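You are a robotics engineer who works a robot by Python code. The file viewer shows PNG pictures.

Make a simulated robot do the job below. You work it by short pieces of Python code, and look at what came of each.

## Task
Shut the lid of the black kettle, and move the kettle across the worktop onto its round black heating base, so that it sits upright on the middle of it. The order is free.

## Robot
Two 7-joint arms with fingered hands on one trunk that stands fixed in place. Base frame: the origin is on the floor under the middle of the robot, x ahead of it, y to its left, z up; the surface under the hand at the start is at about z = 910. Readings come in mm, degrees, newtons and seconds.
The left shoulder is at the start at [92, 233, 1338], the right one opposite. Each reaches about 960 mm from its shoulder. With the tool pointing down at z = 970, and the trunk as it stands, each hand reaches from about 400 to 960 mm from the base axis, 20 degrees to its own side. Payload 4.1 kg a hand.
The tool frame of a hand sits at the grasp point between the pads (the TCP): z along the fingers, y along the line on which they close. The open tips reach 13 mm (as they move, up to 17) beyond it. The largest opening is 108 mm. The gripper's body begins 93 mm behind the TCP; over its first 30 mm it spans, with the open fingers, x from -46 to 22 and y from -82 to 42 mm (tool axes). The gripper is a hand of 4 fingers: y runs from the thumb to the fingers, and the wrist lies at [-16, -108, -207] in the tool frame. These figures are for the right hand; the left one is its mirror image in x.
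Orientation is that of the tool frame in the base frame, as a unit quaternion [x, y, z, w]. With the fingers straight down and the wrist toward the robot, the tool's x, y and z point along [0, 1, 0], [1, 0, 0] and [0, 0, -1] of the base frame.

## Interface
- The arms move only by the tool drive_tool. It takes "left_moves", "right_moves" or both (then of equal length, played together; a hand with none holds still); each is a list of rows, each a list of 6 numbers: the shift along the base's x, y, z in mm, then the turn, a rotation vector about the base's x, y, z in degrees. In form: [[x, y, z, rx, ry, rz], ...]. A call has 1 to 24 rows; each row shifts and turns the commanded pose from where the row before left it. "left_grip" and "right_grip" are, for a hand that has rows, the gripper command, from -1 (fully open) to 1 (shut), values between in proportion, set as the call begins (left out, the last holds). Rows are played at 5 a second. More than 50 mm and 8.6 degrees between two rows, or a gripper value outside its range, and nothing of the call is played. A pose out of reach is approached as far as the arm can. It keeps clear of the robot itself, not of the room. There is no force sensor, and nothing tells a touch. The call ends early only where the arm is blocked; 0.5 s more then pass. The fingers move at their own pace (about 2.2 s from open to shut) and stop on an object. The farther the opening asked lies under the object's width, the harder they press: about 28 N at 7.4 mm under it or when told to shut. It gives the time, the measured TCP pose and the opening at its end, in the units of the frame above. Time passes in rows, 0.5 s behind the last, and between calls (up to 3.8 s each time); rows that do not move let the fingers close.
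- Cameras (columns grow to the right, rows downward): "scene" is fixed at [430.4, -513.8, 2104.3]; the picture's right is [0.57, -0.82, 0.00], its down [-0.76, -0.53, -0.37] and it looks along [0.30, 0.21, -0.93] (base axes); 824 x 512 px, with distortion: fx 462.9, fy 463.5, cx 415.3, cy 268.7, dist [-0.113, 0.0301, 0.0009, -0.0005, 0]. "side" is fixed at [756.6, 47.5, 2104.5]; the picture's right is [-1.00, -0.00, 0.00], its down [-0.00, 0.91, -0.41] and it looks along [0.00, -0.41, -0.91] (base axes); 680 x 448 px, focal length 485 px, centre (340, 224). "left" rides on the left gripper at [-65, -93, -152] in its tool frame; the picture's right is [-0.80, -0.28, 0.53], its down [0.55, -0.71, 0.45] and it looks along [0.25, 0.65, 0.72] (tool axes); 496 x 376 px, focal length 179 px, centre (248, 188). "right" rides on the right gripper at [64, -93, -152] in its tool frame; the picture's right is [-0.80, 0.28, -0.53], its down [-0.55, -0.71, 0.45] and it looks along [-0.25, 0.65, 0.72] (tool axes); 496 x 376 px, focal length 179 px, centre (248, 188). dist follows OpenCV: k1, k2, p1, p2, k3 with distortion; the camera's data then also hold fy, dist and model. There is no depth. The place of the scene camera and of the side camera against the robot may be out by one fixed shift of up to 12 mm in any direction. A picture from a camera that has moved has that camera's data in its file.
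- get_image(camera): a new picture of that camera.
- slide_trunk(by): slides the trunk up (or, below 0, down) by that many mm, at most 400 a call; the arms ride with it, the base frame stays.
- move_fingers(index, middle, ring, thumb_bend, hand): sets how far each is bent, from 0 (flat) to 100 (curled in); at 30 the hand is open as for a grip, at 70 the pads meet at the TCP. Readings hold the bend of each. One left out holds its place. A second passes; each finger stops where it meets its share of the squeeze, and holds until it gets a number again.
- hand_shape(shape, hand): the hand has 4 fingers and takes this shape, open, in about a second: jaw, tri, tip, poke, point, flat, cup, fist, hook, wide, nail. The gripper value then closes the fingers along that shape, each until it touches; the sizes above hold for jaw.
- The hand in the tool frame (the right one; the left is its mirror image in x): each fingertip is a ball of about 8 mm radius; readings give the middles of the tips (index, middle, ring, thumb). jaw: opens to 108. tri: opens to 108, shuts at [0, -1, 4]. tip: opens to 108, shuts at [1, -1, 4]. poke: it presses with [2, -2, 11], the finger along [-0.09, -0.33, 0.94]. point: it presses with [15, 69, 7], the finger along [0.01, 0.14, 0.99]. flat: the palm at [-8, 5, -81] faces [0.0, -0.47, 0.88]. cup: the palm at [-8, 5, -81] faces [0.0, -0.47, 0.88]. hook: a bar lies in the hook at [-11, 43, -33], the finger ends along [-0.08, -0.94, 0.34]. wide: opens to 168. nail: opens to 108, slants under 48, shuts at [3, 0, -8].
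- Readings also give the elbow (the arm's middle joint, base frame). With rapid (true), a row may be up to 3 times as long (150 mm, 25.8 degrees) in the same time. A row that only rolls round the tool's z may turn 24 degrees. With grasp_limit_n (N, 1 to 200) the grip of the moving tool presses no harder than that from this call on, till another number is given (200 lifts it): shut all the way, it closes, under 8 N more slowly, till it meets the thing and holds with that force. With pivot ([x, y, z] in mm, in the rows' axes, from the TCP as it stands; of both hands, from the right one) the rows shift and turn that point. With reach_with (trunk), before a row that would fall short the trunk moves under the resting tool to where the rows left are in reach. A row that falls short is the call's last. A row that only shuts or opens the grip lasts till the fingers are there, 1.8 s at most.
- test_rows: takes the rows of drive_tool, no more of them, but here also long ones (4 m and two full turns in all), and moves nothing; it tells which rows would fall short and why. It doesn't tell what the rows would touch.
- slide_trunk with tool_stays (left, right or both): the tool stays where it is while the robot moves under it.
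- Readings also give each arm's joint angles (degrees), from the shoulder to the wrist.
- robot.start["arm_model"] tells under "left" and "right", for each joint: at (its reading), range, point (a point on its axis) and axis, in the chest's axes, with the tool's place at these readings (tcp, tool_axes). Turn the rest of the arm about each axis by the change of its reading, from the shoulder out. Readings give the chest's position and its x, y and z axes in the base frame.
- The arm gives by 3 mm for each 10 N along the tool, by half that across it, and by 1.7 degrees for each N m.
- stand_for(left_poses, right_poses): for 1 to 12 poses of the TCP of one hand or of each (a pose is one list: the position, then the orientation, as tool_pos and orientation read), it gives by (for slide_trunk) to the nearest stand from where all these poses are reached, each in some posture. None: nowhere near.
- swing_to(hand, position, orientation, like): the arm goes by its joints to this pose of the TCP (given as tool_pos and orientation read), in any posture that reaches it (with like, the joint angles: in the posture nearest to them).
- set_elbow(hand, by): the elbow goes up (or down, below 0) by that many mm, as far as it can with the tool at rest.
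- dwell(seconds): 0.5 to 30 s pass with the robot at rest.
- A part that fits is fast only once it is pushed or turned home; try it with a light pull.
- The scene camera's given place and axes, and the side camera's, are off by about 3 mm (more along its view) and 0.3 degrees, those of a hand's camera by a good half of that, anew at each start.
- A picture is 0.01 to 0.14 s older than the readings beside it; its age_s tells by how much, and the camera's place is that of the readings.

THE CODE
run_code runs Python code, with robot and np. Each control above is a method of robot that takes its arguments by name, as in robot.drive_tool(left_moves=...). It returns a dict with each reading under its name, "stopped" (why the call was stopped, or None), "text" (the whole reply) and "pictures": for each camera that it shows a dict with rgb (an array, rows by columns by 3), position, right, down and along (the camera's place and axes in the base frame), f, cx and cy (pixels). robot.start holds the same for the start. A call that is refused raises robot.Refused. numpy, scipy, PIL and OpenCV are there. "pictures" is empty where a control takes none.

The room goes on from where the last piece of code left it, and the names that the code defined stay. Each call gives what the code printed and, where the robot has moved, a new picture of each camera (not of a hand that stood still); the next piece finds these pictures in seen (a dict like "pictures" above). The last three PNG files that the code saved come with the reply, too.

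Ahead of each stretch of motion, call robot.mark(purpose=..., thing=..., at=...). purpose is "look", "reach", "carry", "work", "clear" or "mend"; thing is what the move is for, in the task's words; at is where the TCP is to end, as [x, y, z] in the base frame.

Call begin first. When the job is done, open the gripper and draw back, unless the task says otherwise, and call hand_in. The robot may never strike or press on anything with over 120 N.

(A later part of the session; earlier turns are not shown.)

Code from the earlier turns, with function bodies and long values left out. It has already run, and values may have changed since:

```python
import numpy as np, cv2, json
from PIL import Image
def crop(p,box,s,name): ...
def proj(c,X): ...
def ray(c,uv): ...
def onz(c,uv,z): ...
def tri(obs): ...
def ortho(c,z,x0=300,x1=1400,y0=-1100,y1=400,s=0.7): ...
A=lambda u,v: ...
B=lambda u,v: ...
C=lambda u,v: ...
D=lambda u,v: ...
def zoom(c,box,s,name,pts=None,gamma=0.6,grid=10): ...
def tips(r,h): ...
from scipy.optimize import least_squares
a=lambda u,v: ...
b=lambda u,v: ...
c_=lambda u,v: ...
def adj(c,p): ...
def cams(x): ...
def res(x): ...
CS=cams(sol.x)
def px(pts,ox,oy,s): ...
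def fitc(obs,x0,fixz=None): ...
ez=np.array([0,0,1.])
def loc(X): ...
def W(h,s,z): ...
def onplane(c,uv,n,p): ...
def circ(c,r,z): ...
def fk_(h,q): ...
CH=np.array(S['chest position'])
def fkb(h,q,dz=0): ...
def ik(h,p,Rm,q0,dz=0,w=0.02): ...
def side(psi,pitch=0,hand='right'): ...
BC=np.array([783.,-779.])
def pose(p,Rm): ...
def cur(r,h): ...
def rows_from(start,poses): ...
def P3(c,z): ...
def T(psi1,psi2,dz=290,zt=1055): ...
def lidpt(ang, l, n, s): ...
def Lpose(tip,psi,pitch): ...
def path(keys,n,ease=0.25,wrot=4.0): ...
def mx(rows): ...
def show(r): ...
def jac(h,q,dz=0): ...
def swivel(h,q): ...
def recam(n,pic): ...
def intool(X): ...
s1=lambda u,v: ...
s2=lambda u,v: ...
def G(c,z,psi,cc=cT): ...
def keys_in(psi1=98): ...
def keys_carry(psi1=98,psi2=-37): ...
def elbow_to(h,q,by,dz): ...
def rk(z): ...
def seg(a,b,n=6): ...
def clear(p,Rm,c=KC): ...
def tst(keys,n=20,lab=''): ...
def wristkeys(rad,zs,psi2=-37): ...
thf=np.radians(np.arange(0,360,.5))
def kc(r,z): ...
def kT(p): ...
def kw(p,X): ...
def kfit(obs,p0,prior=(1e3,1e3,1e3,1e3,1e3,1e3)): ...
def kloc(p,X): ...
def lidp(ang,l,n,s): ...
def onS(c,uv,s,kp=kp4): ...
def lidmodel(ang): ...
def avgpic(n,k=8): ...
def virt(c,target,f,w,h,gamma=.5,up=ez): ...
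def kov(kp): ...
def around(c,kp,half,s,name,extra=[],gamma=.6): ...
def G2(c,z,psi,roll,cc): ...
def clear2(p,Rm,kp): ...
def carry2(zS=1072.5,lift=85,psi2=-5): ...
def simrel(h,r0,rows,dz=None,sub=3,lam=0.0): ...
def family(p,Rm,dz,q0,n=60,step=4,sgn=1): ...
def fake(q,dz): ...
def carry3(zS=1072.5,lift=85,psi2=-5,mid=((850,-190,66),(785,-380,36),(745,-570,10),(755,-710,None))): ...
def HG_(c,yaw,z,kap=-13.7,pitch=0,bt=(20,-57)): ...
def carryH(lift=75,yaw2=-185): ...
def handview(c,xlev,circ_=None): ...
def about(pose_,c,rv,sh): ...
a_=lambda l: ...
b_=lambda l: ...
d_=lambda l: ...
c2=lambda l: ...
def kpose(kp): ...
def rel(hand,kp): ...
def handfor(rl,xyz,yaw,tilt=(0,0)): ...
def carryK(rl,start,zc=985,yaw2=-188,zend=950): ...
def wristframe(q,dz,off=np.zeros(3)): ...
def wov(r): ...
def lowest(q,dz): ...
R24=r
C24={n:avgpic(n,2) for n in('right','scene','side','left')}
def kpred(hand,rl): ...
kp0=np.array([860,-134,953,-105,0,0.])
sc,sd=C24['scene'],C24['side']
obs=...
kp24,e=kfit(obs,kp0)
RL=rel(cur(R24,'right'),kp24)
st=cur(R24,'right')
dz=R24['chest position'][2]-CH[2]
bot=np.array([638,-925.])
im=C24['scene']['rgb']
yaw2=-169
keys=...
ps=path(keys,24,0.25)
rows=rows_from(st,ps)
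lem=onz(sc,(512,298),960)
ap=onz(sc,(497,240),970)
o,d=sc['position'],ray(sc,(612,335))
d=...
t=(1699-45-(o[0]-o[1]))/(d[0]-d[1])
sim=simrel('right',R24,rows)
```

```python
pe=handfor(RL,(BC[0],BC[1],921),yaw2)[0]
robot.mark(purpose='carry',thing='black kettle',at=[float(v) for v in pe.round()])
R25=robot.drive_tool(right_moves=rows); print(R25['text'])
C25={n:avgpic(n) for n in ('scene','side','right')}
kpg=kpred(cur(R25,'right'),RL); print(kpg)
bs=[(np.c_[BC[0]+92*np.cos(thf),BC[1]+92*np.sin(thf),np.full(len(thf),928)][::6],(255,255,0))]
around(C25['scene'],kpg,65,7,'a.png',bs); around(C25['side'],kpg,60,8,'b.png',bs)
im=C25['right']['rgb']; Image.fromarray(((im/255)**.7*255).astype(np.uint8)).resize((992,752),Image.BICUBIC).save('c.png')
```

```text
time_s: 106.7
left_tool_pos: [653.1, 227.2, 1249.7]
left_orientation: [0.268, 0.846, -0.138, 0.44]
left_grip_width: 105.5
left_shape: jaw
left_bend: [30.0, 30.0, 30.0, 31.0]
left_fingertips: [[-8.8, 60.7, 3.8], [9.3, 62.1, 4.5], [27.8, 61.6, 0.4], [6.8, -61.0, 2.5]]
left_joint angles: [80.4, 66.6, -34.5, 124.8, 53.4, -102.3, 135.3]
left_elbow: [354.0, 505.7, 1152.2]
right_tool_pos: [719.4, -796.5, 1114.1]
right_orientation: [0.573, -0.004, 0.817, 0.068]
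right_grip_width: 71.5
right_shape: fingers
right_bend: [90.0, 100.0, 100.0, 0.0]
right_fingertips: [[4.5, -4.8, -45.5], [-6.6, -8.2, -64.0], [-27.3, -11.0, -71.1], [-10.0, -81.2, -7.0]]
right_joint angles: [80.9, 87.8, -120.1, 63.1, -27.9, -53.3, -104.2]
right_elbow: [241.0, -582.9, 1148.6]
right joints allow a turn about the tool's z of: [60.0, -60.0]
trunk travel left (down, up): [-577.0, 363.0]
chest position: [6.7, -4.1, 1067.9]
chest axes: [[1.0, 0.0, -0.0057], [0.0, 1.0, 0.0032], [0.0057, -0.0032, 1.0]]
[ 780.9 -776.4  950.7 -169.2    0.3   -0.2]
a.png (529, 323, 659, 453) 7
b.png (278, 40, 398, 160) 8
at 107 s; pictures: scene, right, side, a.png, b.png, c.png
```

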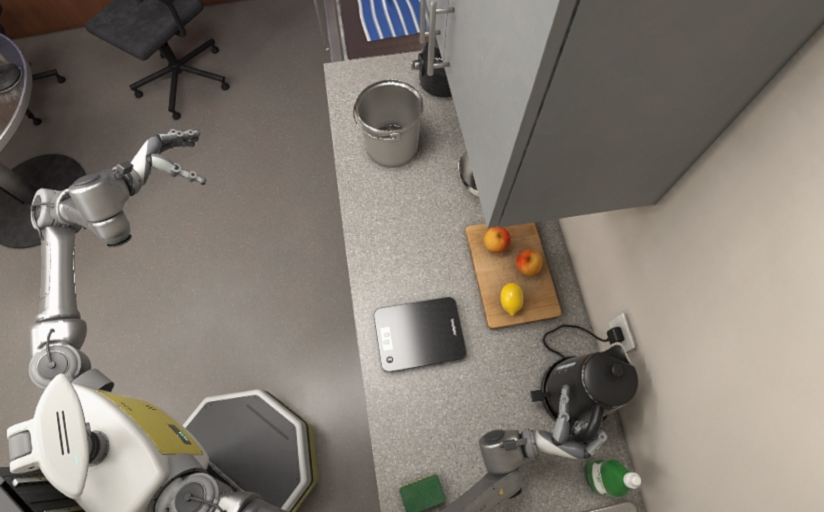

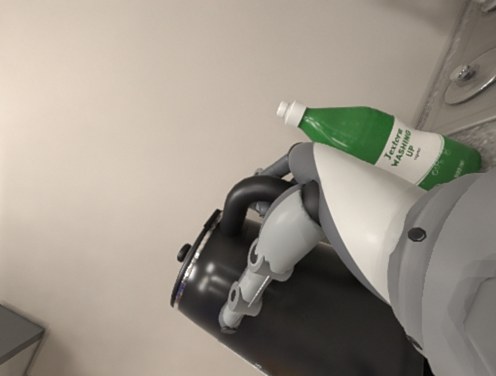

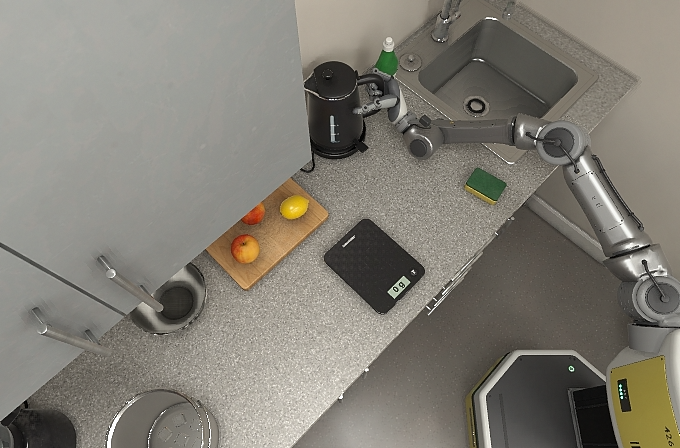

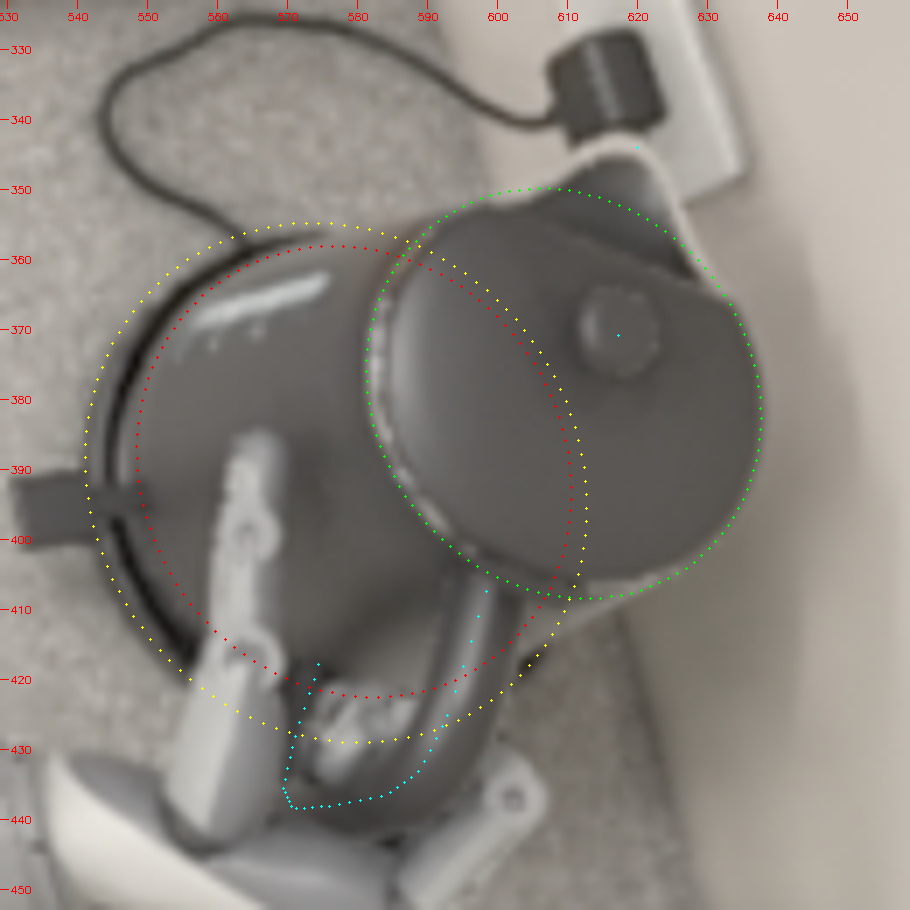

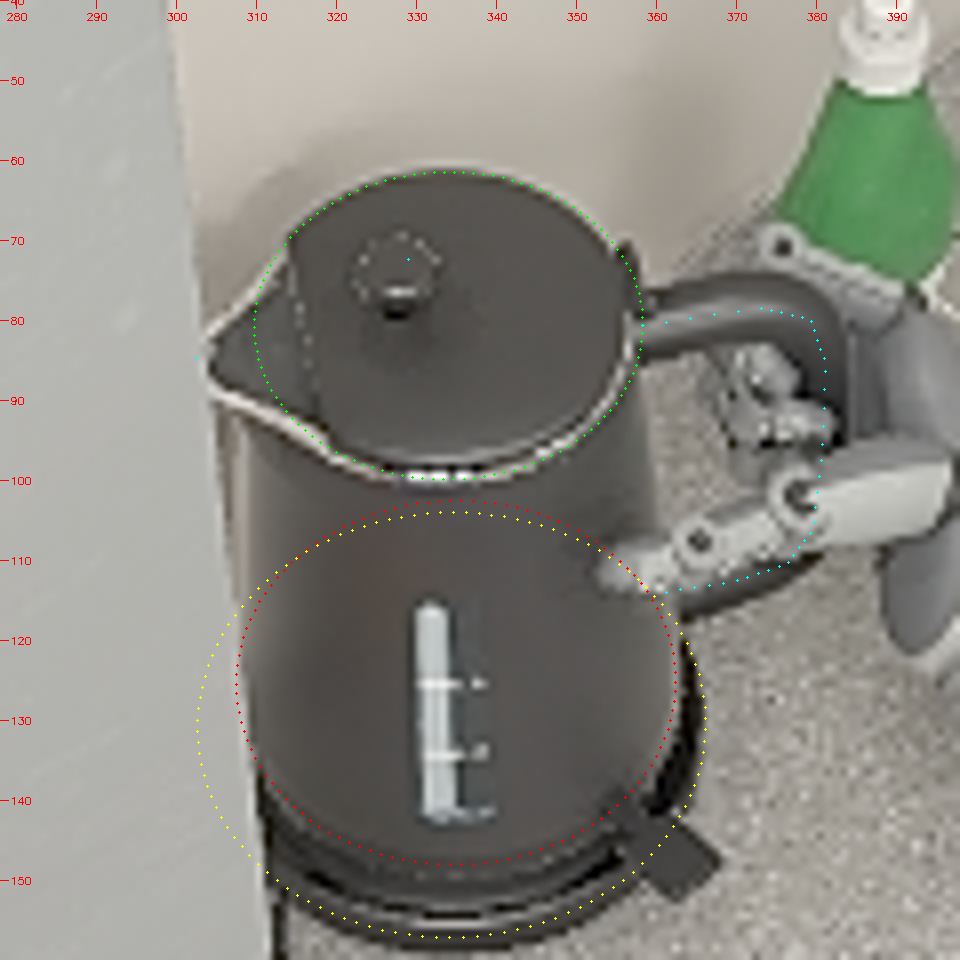

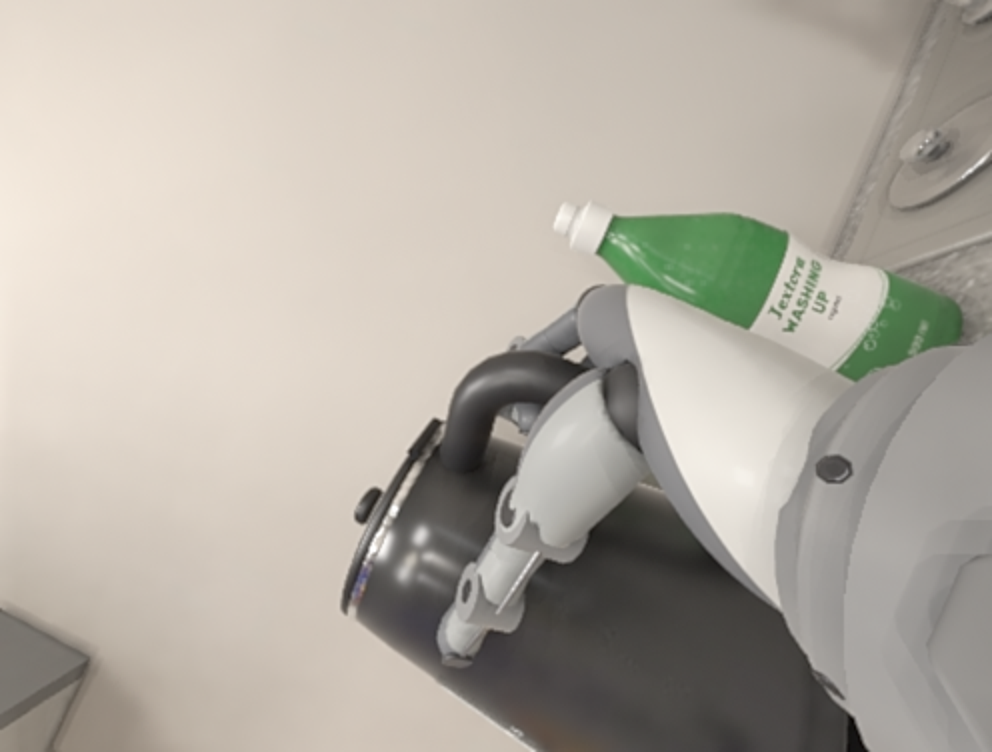

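```python
sc,sd=C25['scene'],C25['side']
zoom(sc,(528,345,618,435),11,'a.png',gamma=.45)
zoom(sd,(298,105,378,165),12,'b.png',gamma=.45)
A=zoom(CS['scene'],(528,345,618,435),7,None,bs,gamma=.45); B=zoom(CS['side'],(293,90,383,180),7,None,bs,gamma=.45)
Image.fromarray(np.hstack([A,B])).save('c.png')
q=np.array(R25['right_joint angles']); dz=R25['chest position'][2]-CH[2]; print(lowest(q,dz),wristframe(q,dz)[:2],fkb('right',q,dz)[0])
```

```text
953.1069465146799 (array([ 537.9, -669.8, 1026. ]), [array([ 0.8, -0.3, -0.5]), array([0.6, 0.7, 0.4]), array([ 0.7, -0.7,  0.3])]) [ 713.4 -792.  1121. ]
at 107 s; pictures: a.png, b.png, c.png
```

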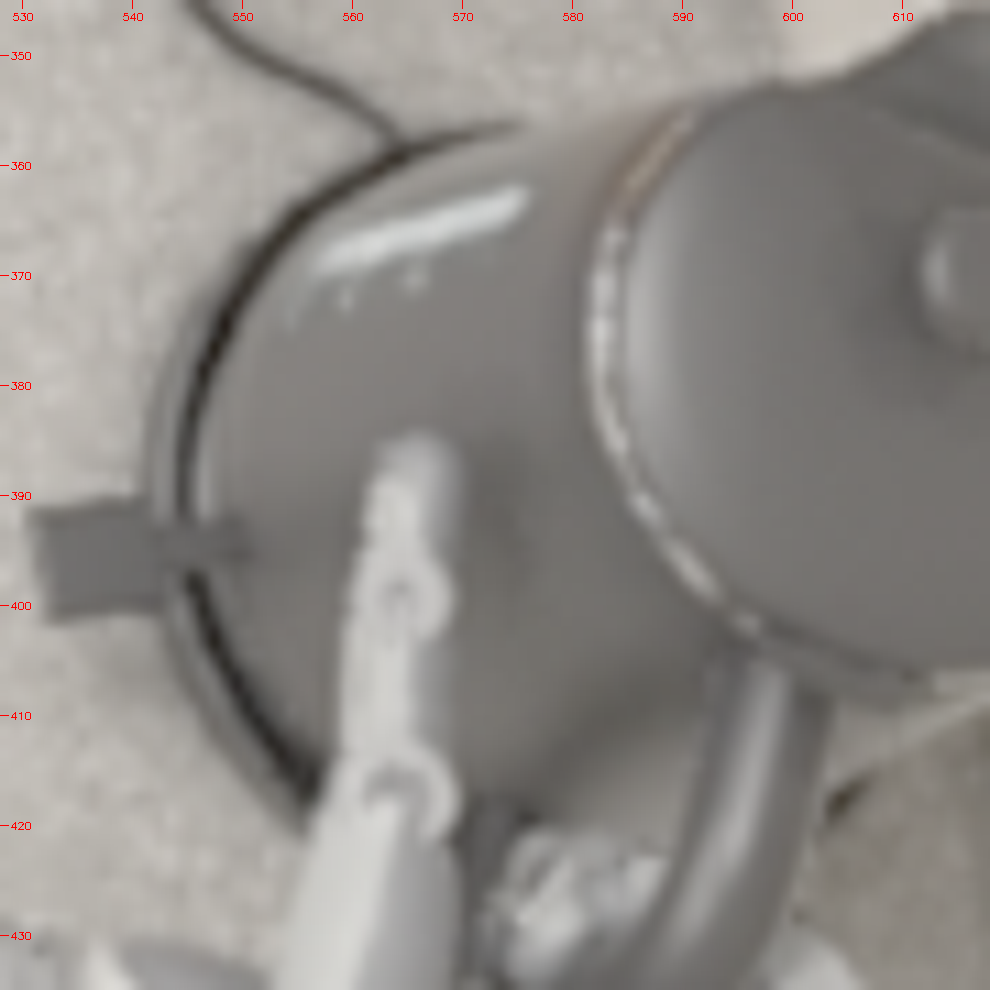

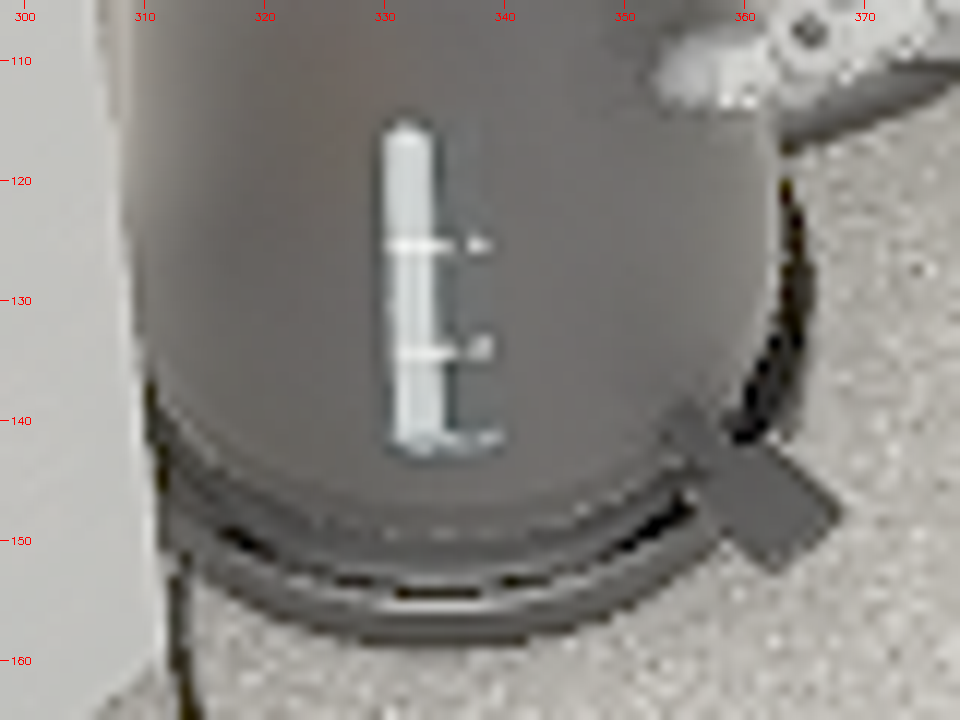

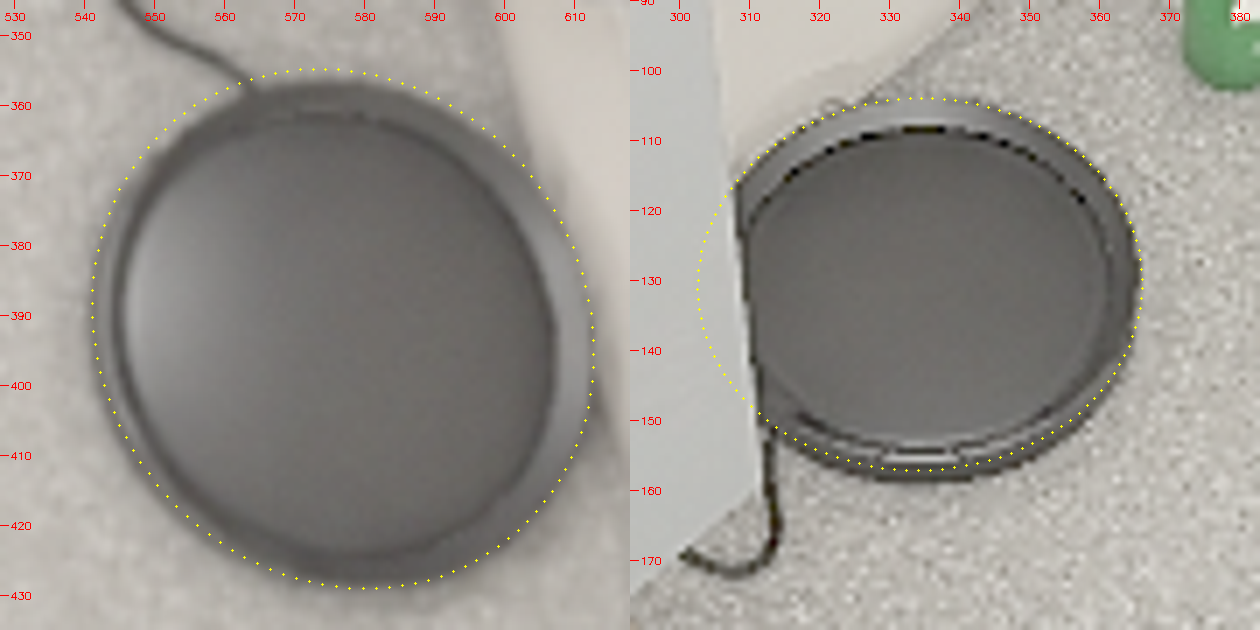

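```python
def ringfit(obs,p0):
    def f(p):
        X=np.c_[p[0]+p[3]*np.cos(thf),p[1]+p[3]*np.sin(thf),np.full(len(thf),p[2])]; o=[]
        for c,l in obs:
            uv=proj(c,X)
            for q in l:
                i=np.argmin(np.linalg.norm(uv-q,axis=1)); t=uv[(i+1)%len(uv)]-uv[i-1]; t/=np.linalg.norm(t); d=q-uv[i]; o.append(d[0]*t[1]-d[1]*t[0])
        return np.array(o)
    s=least_squares(f,p0,loss='soft_l1'); return s.x,np.sqrt(np.mean(s.fun**2))
# dark ring found by radial minima
from scipy.ndimage import map_coordinates as mc
def ringpts(c,z,r0,r1,angs,mode='min'):
    g=c['rgb'].astype(float).mean(2); out=[]
    for a in np.radians(angs):
        rr=np.linspace(r0,r1,41); uv=proj(c,np.c_[BC[0]+rr*np.cos(a),BC[1]+rr*np.sin(a),np.full(41,z)])
        v=mc(g,[uv[:,1]-.5,uv[:,0]-.5],order=3)
        i=np.argmin(v) if mode=='min' else np.argmax(np.gradient(v))
        out.append(uv[i])
    return out
o1=[(CS['scene'],px([(320,116),(400,130),(480,190),(535,270),(555,360),(540,450),(480,520),(400,552),(330,550),(240,525),(165,460),(125,380),(118,300),(140,215),(200,150)],528,345,7)),
    (CS['side'],px([(u-630,v) for u,v in [(925,128),(850,140),(780,180),(1000,140),(1070,185),(1112,290),(925,452),(820,425),(1000,438),(1060,400)]],293,90,7))]
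print('inner',ringfit(o1,[783,-779,925,80]))
o2=[(CS['scene'],ringpts(CS['scene'],925,72,88,range(0,360,15))),(CS['side'],ringpts(CS['side'],925,72,88,range(60,320,15)))]
print('inner auto',ringfit(o2,[783,-779,925,80]))
o3=[(CS['scene'],ringpts(CS['scene'],920,84,104,range(0,360,15),'edge')),(CS['side'],ringpts(CS['side'],920,84,104,range(60,320,15),'edge'))]
print('outer auto',ringfit(o3,[783,-779,920,90]))
obs=[(sc,'knob',px([(619,330)],529,323,7)),(sd,'knob',px([(396,268)],278,40,8)),(sd,'spout',px([(203,366)],278,40,8)),(sc,'spout',px([(622,140)],529,323,7)),
 (sd,'bot',px([(440,545),(330,528),(230,470),(560,525),(640,475),(760,340),(778,250)],298,105,12)),
 (sc,'bot',px([(210,480),(215,400),(250,310),(310,235),(400,172),(490,142),(230,620),(280,710)],528,345,11)),
 (sd,'rim',px([(440,168),(340,192),(540,188),(610,245),(640,320),(560,452),(440,482),(330,455)],278,40,8)),
 (sc,'rim',px([(368,380),(385,280),(440,215),(400,480),(470,560),(600,596),(700,560),(762,420),(745,320)],529,323,7))]
kp25,e=kfit(obs,kpg); print(kp25,e)
around(sc,kp25,65,7,'a.png',bs,gamma=.45); around(sd,kp25,60,8,'b.png',bs,gamma=.45)
```

```text
inner (array([ 780.8, -779.7,  922.1,   79.8]), np.float64(0.5207265635667453))
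inner auto (array([ 780.1, -777.7,  923. ,   79.7]), np.float64(0.6965319829035722))
outer auto (array([ 784.2, -784.2,  914.3,   94.6]), np.float64(1.2959234709498288))
[ 778.7 -772.8  949.7 -166.3    1.3    0.8] 0.631786728075697
a.png (528, 323, 658, 453) 7
b.png (278, 41, 398, 161) 8
at 107 s; pictures: a.png, b.png
```

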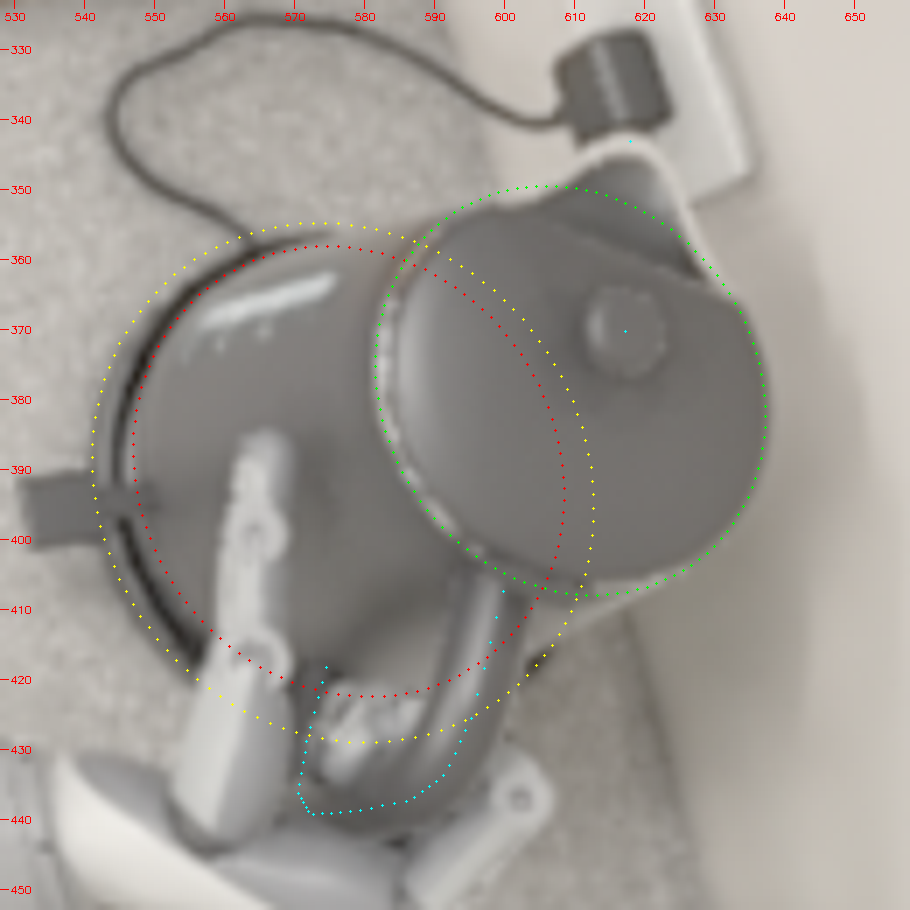

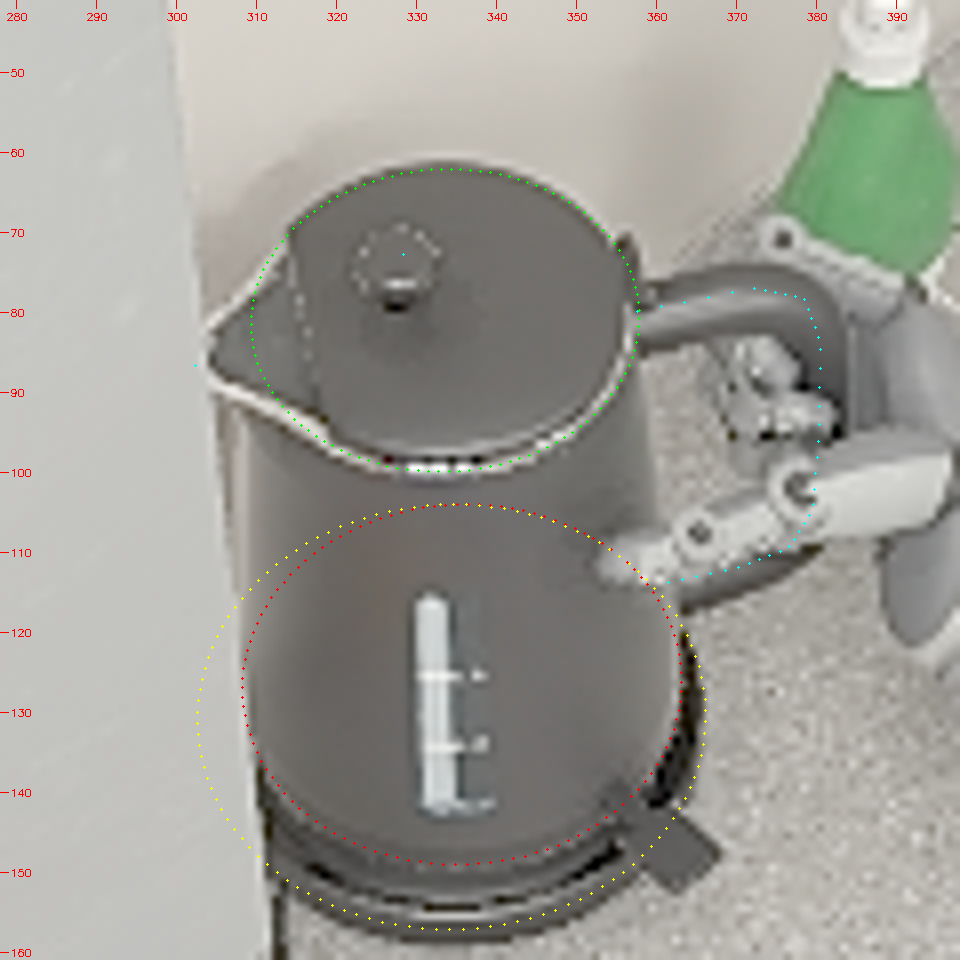

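```python
BC=np.array([780.5,-779.])
w,axs,pts=wristframe(q,dz); a=axs[1]*np.sign(axs[1][2])*-1
u1=np.cross(a,ez); u1/=np.linalg.norm(u1); u2=np.cross(a,u1)
def ring(d,r): return w+a*d+r*(np.cos(thf[::8])[:,None]*u1+np.sin(thf[::8])[:,None]*u2)
ex=[(ring(95,37),(255,0,0)),(ring(104,27),(0,255,0)),(ring(40,48),(0,255,255)),(ring(-40,45),(255,255,0))]
zoom(sc,(450,410,570,512),8,'a.png',ex,gamma=.7); zoom(sd,(380,85,480,175),9,'b.png',ex,gamma=.7)
RL25=rel(cur(R25,'right'),kp25); st=cur(R25,'right')
keys=[st,handfor(RL25,(BC[0],BC[1]+.3,938),kp25[3],(0.3,0.8)),handfor(RL25,(BC[0],BC[1]+.3,919),kp25[3],(0.3,0.8))]
ps=path(keys,10,0.3); rows=rows_from(st,ps)
for (q_,el),p in zip(simrel('right',R25,rows),ps): print(p[0].round(1),q_.round(),el.round(),round(lowest(q_,dz)))
```

```text
[ 719.6 -796.9 1113.2] [  81.   88. -120.   63.  -28.  -53. -104.] [ 241. -581. 1151.] 952
[ 720.2 -797.8 1110.7] [  80.   87. -120.   62.  -28.  -53. -104.] [ 243. -580. 1149.] 950
[ 720.9 -798.9 1107.2] [  80.   87. -120.   62.  -28.  -54. -103.] [ 245. -580. 1147.] 947
[ 721.3 -799.5 1103.5] [  79.   87. -121.   61.  -29.  -54. -102.] [ 247. -579. 1145.] 944
[ 721.3 -799.5 1099.7] [  79.   86. -121.   61.  -29.  -54. -102.] [ 248. -579. 1143.] 940
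[ 721.3 -799.5 1095.8] [  79.   86. -121.   61.  -29.  -55. -102.] [ 249. -579. 1142.] 937
[ 721.3 -799.5 1091.8] [  78.   86. -121.   61.  -29.  -55. -101.] [ 250. -579. 1140.] 933
[ 721.3 -799.5 1087.8] [  78.   86. -121.   60.  -29.  -55. -101.] [ 251. -579. 1138.] 930
[ 721.3 -799.5 1084.9] [  77.   85. -121.   60.  -29.  -55. -101.] [ 252. -578. 1137.] 927
[ 721.3 -799.5 1083.8] [  77.   85. -121.   60.  -29.  -55. -101.] [ 252. -578. 1136.] 926
at 107 s; pictures: a.png, b.png
```

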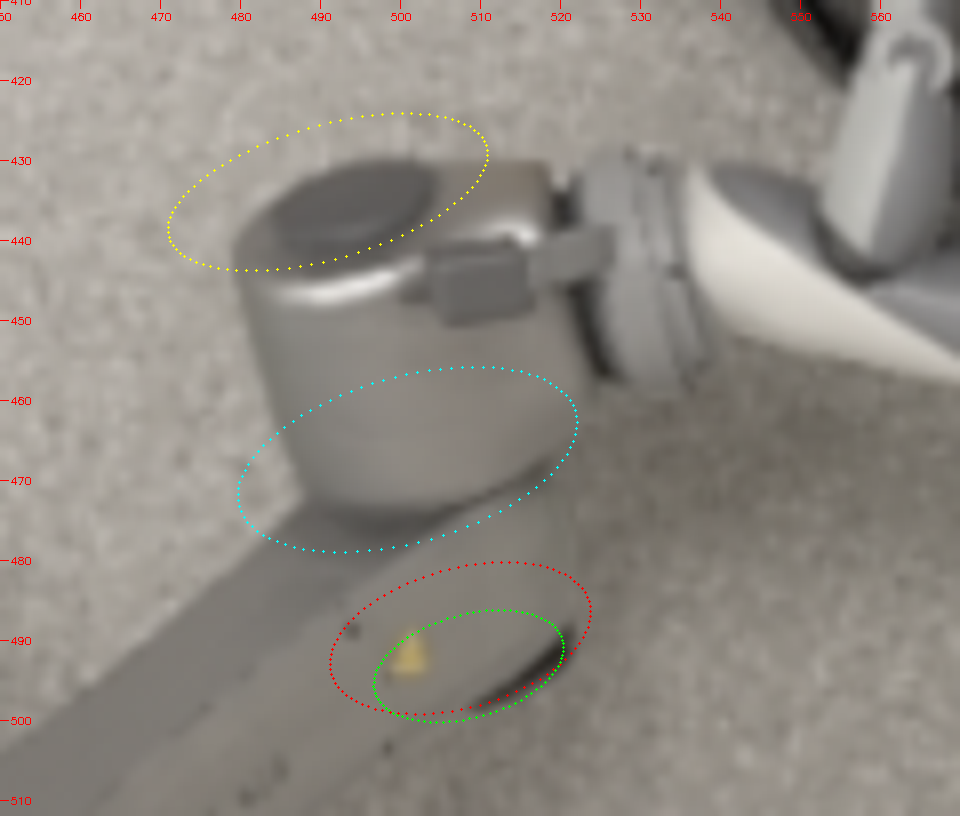

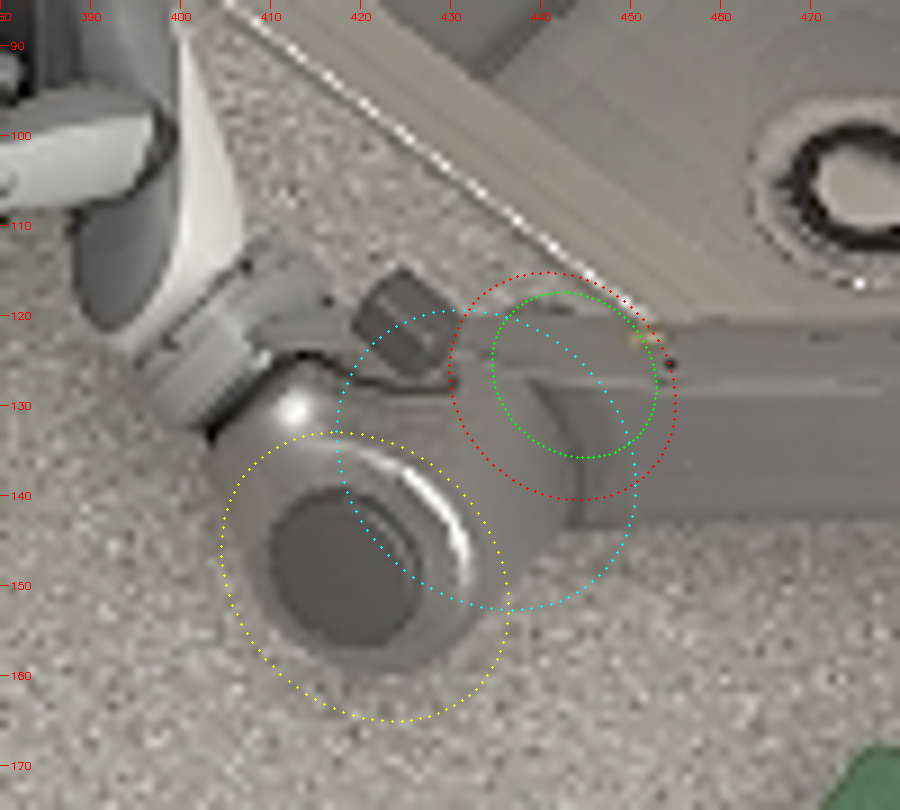

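```python
keys=[st,handfor(RL25,(BC[0]+.3,BC[1]+.2,938),kp25[3],(0.4,0.9)),handfor(RL25,(BC[0]+.3,BC[1]+.2,917),kp25[3],(0.4,1.0))]
ps=path(keys,11,0.35); rows=rows_from(st,ps); print(ps[-1][0],round(lowest(simrel('right',R25,rows)[-1][0],dz)))
R26=robot.drive_tool(right_moves=rows); print(R26['stopped']); print(R26['text'])
C26={n:avgpic(n) for n in ('scene','side','right')}
kpg=kpred(cur(R26,'right'),RL25); print(kpg)
bs=[(np.c_[BC[0]+92*np.cos(thf),BC[1]+92*np.sin(thf),np.full(len(thf),922)][::6],(255,255,0))]
kq=np.array([*BC,921,kp25[3],0,0])
around(C26['scene'],kq,65,7,'a.png',bs,gamma=.45); around(C26['side'],kq,60,8,'b.png',bs,gamma=.45)
im=C26['right']['rgb']; Image.fromarray(((im/255)**.7*255).astype(np.uint8)).resize((992,752),Image.BICUBIC).save('c.png')
```

```text
[ 722.1 -799.9 1081.9] 925
None
time_s: 109.3
left_tool_pos: [651.4, 228.7, 1249.9]
left_orientation: [0.269, 0.845, -0.139, 0.441]
left_grip_width: 105.5
left_shape: jaw
left_bend: [30.0, 30.0, 30.0, 31.0]
left_fingertips: [[-8.8, 60.7, 3.8], [9.3, 62.1, 4.5], [27.8, 61.6, 0.4], [6.8, -61.0, 2.5]]
left_joint angles: [80.5, 66.3, -34.8, 124.7, 53.2, -102.3, 135.3]
left_elbow: [355.7, 503.2, 1153.3]
right_tool_pos: [720.4, -797.5, 1087.7]
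right_orientation: [0.573, 0.004, 0.816, 0.072]
right_grip_width: 72.1
right_shape: fingers
right_bend: [89.0, 98.0, 98.0, 0.0]
right_fingertips: [[5.8, -3.7, -44.6], [-11.2, -8.5, -60.4], [-25.0, -9.5, -63.9], [-10.0, -81.2, -7.0]]
right_joint angles: [77.1, 85.1, -120.1, 59.6, -28.8, -54.7, -100.8]
right_elbow: [251.5, -578.6, 1131.8]
right joints allow a turn about the tool's z of: [60.0, -50.0]
trunk travel left (down, up): [-577.0, 363.0]
chest position: [2.9, -0.8, 1065.6]
chest axes: [[1.0, 0.0, -0.0034], [0.0, 1.0, 0.0007], [0.0034, -0.0007, 1.0]]
[ 779.3 -776.6  922.8 -166.2    0.3    0.9]
a.png (525, 325, 655, 455) 7
b.png (278, 47, 398, 167) 8
at 109 s; pictures: scene, right, side, a.png, b.png, c.png
```

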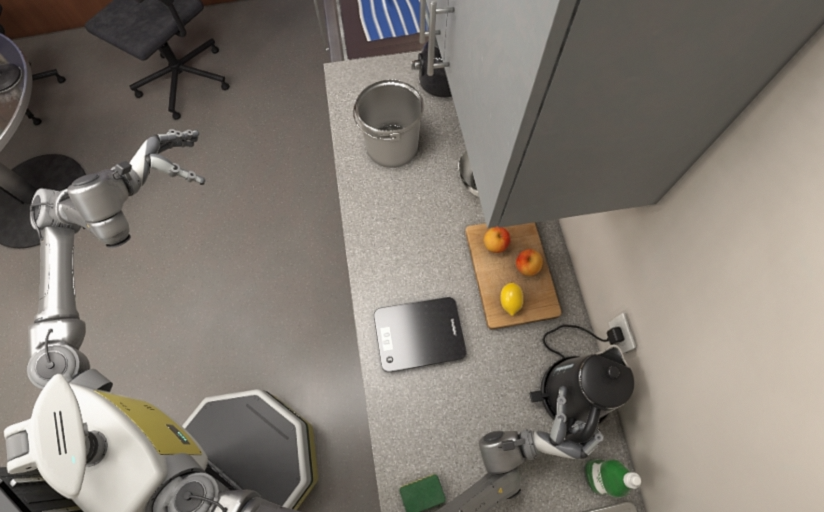

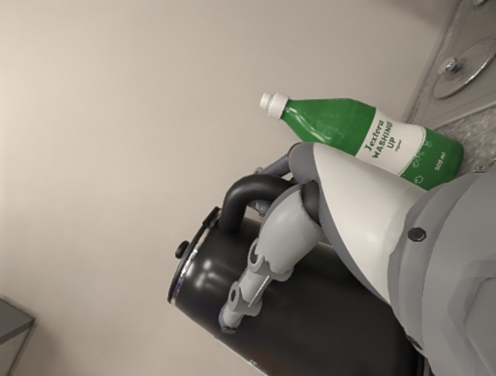

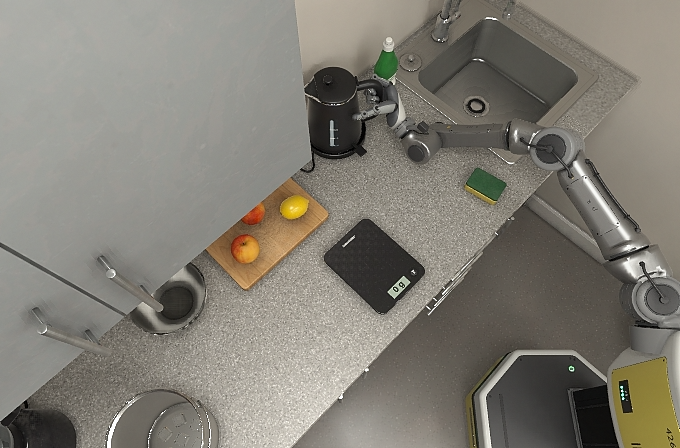

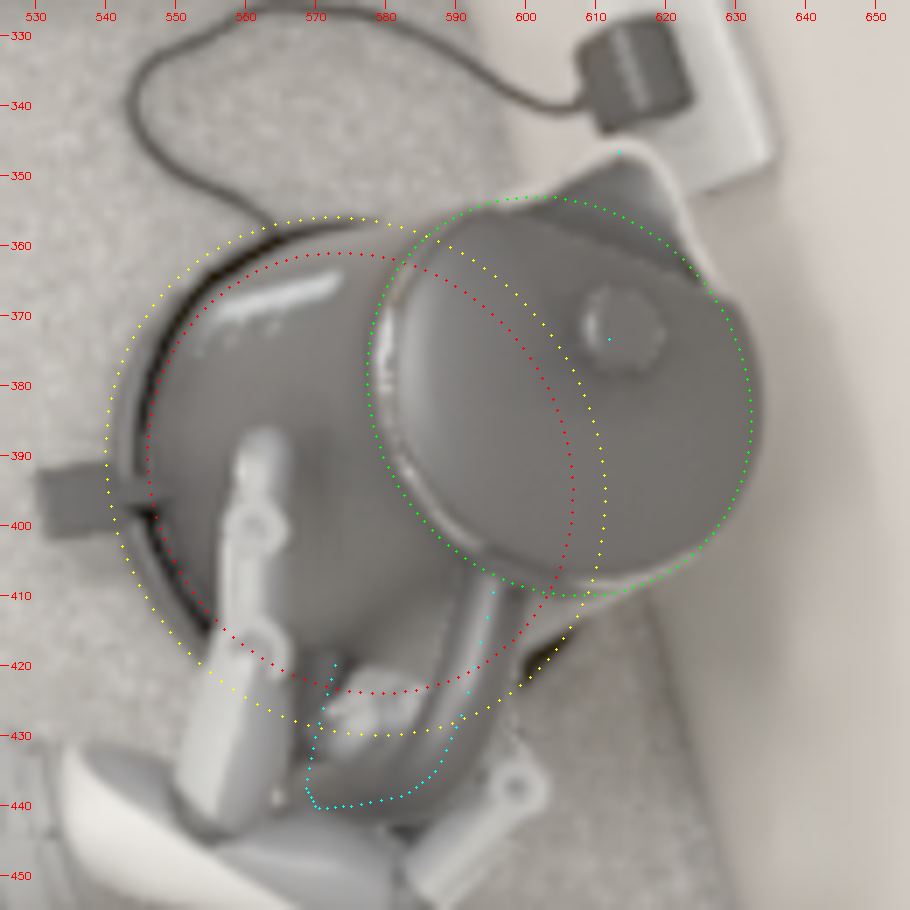

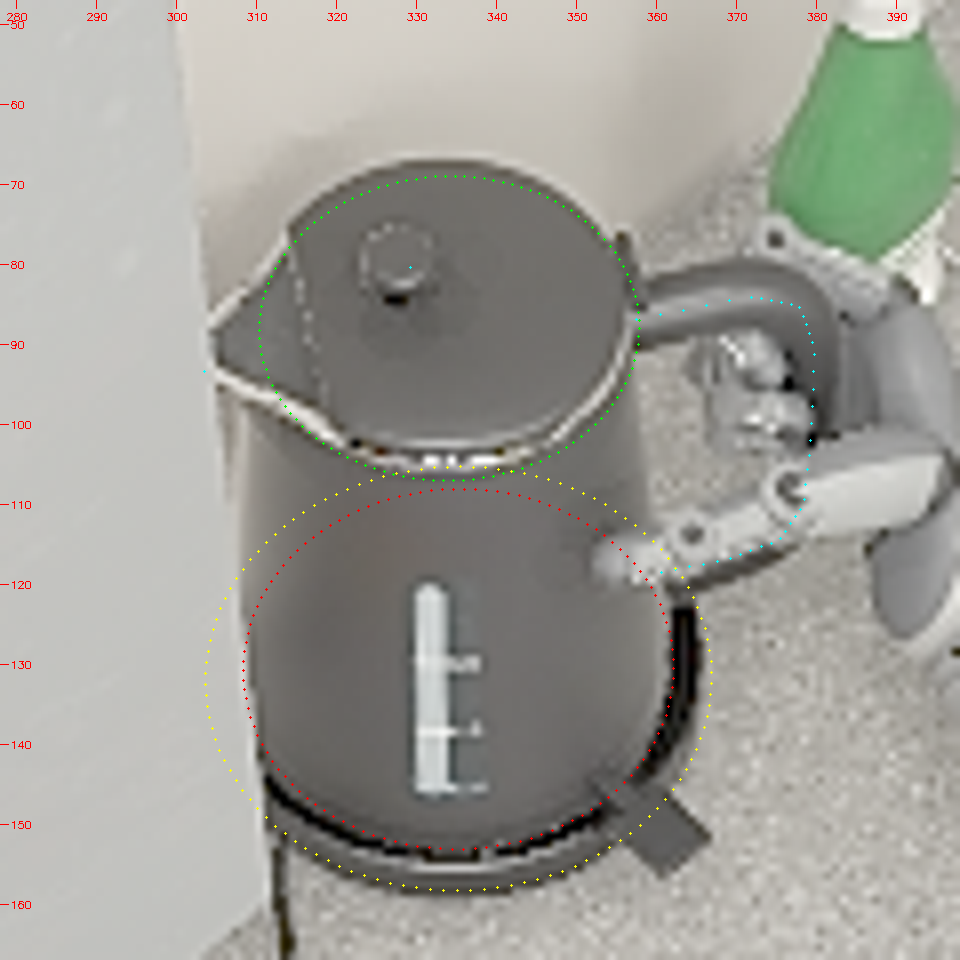

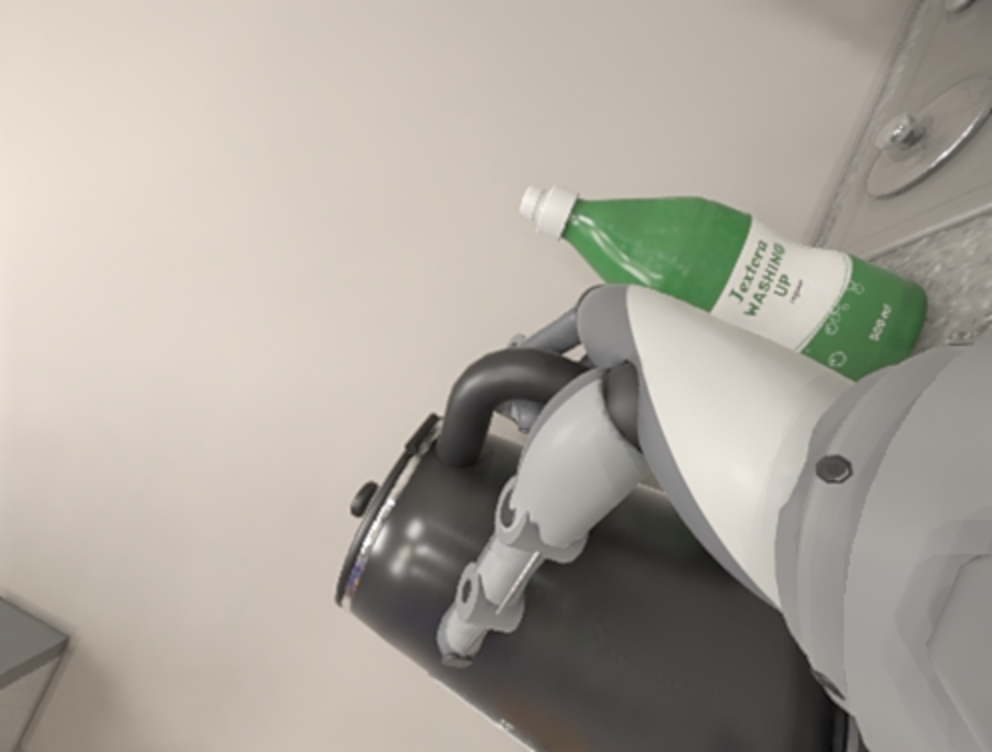

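```python
sc,sd=C26['scene'],C26['side']
obs=[(sc,'knob',px([(623,330)],525,325,7)),(sd,'knob',px([(398,256)],278,47,8)),(sd,'spout',px([(206,355)],278,47,8)),(sc,'spout',px([(626,143)],525,325,7)),
 (sd,'rim',px([(440,156),(340,182),(540,178),(610,235),(640,310),(560,440),(440,470),(330,443)],278,47,8)),
 (sc,'rim',px([(372,380),(388,285),(440,222),(402,485),(472,562),(600,593),(700,557),(765,420),(748,320)],525,325,7))]
kp26,e=kfit(obs,kq,prior=(1e3,1e3,1e3,1e3,.01,.01)); print('upright',kp26,e)
obs+=[(sd,'bot',px([(450,848),(360,835),(290,795),(560,820),(650,755),(672,660)],278,47,8)),
 (sc,'bot',px([(152,440),(165,360),(200,300),(260,255),(330,232),(160,520),(200,605)],525,325,7))]
kp26b,e=kfit(obs,kq); print('free',kp26b,e)
zoom(sc,(528,345,618,435),11,'a.png',gamma=.45)
zoom(sd,(298,105,378,165),12,'b.png',gamma=.45)
zoom(C26['right'],(380,290,496,376),9,'c.png',gamma=.45)
```

```text
upright [ 780.9 -778.2  929.  -166.1   -0.    -0. ] 0.5536825492338809
free [ 782.4 -774.9  928.8 -166.1    0.9   -0.5] 0.6451504459956862
at 109 s; pictures: a.png, b.png, c.png
```

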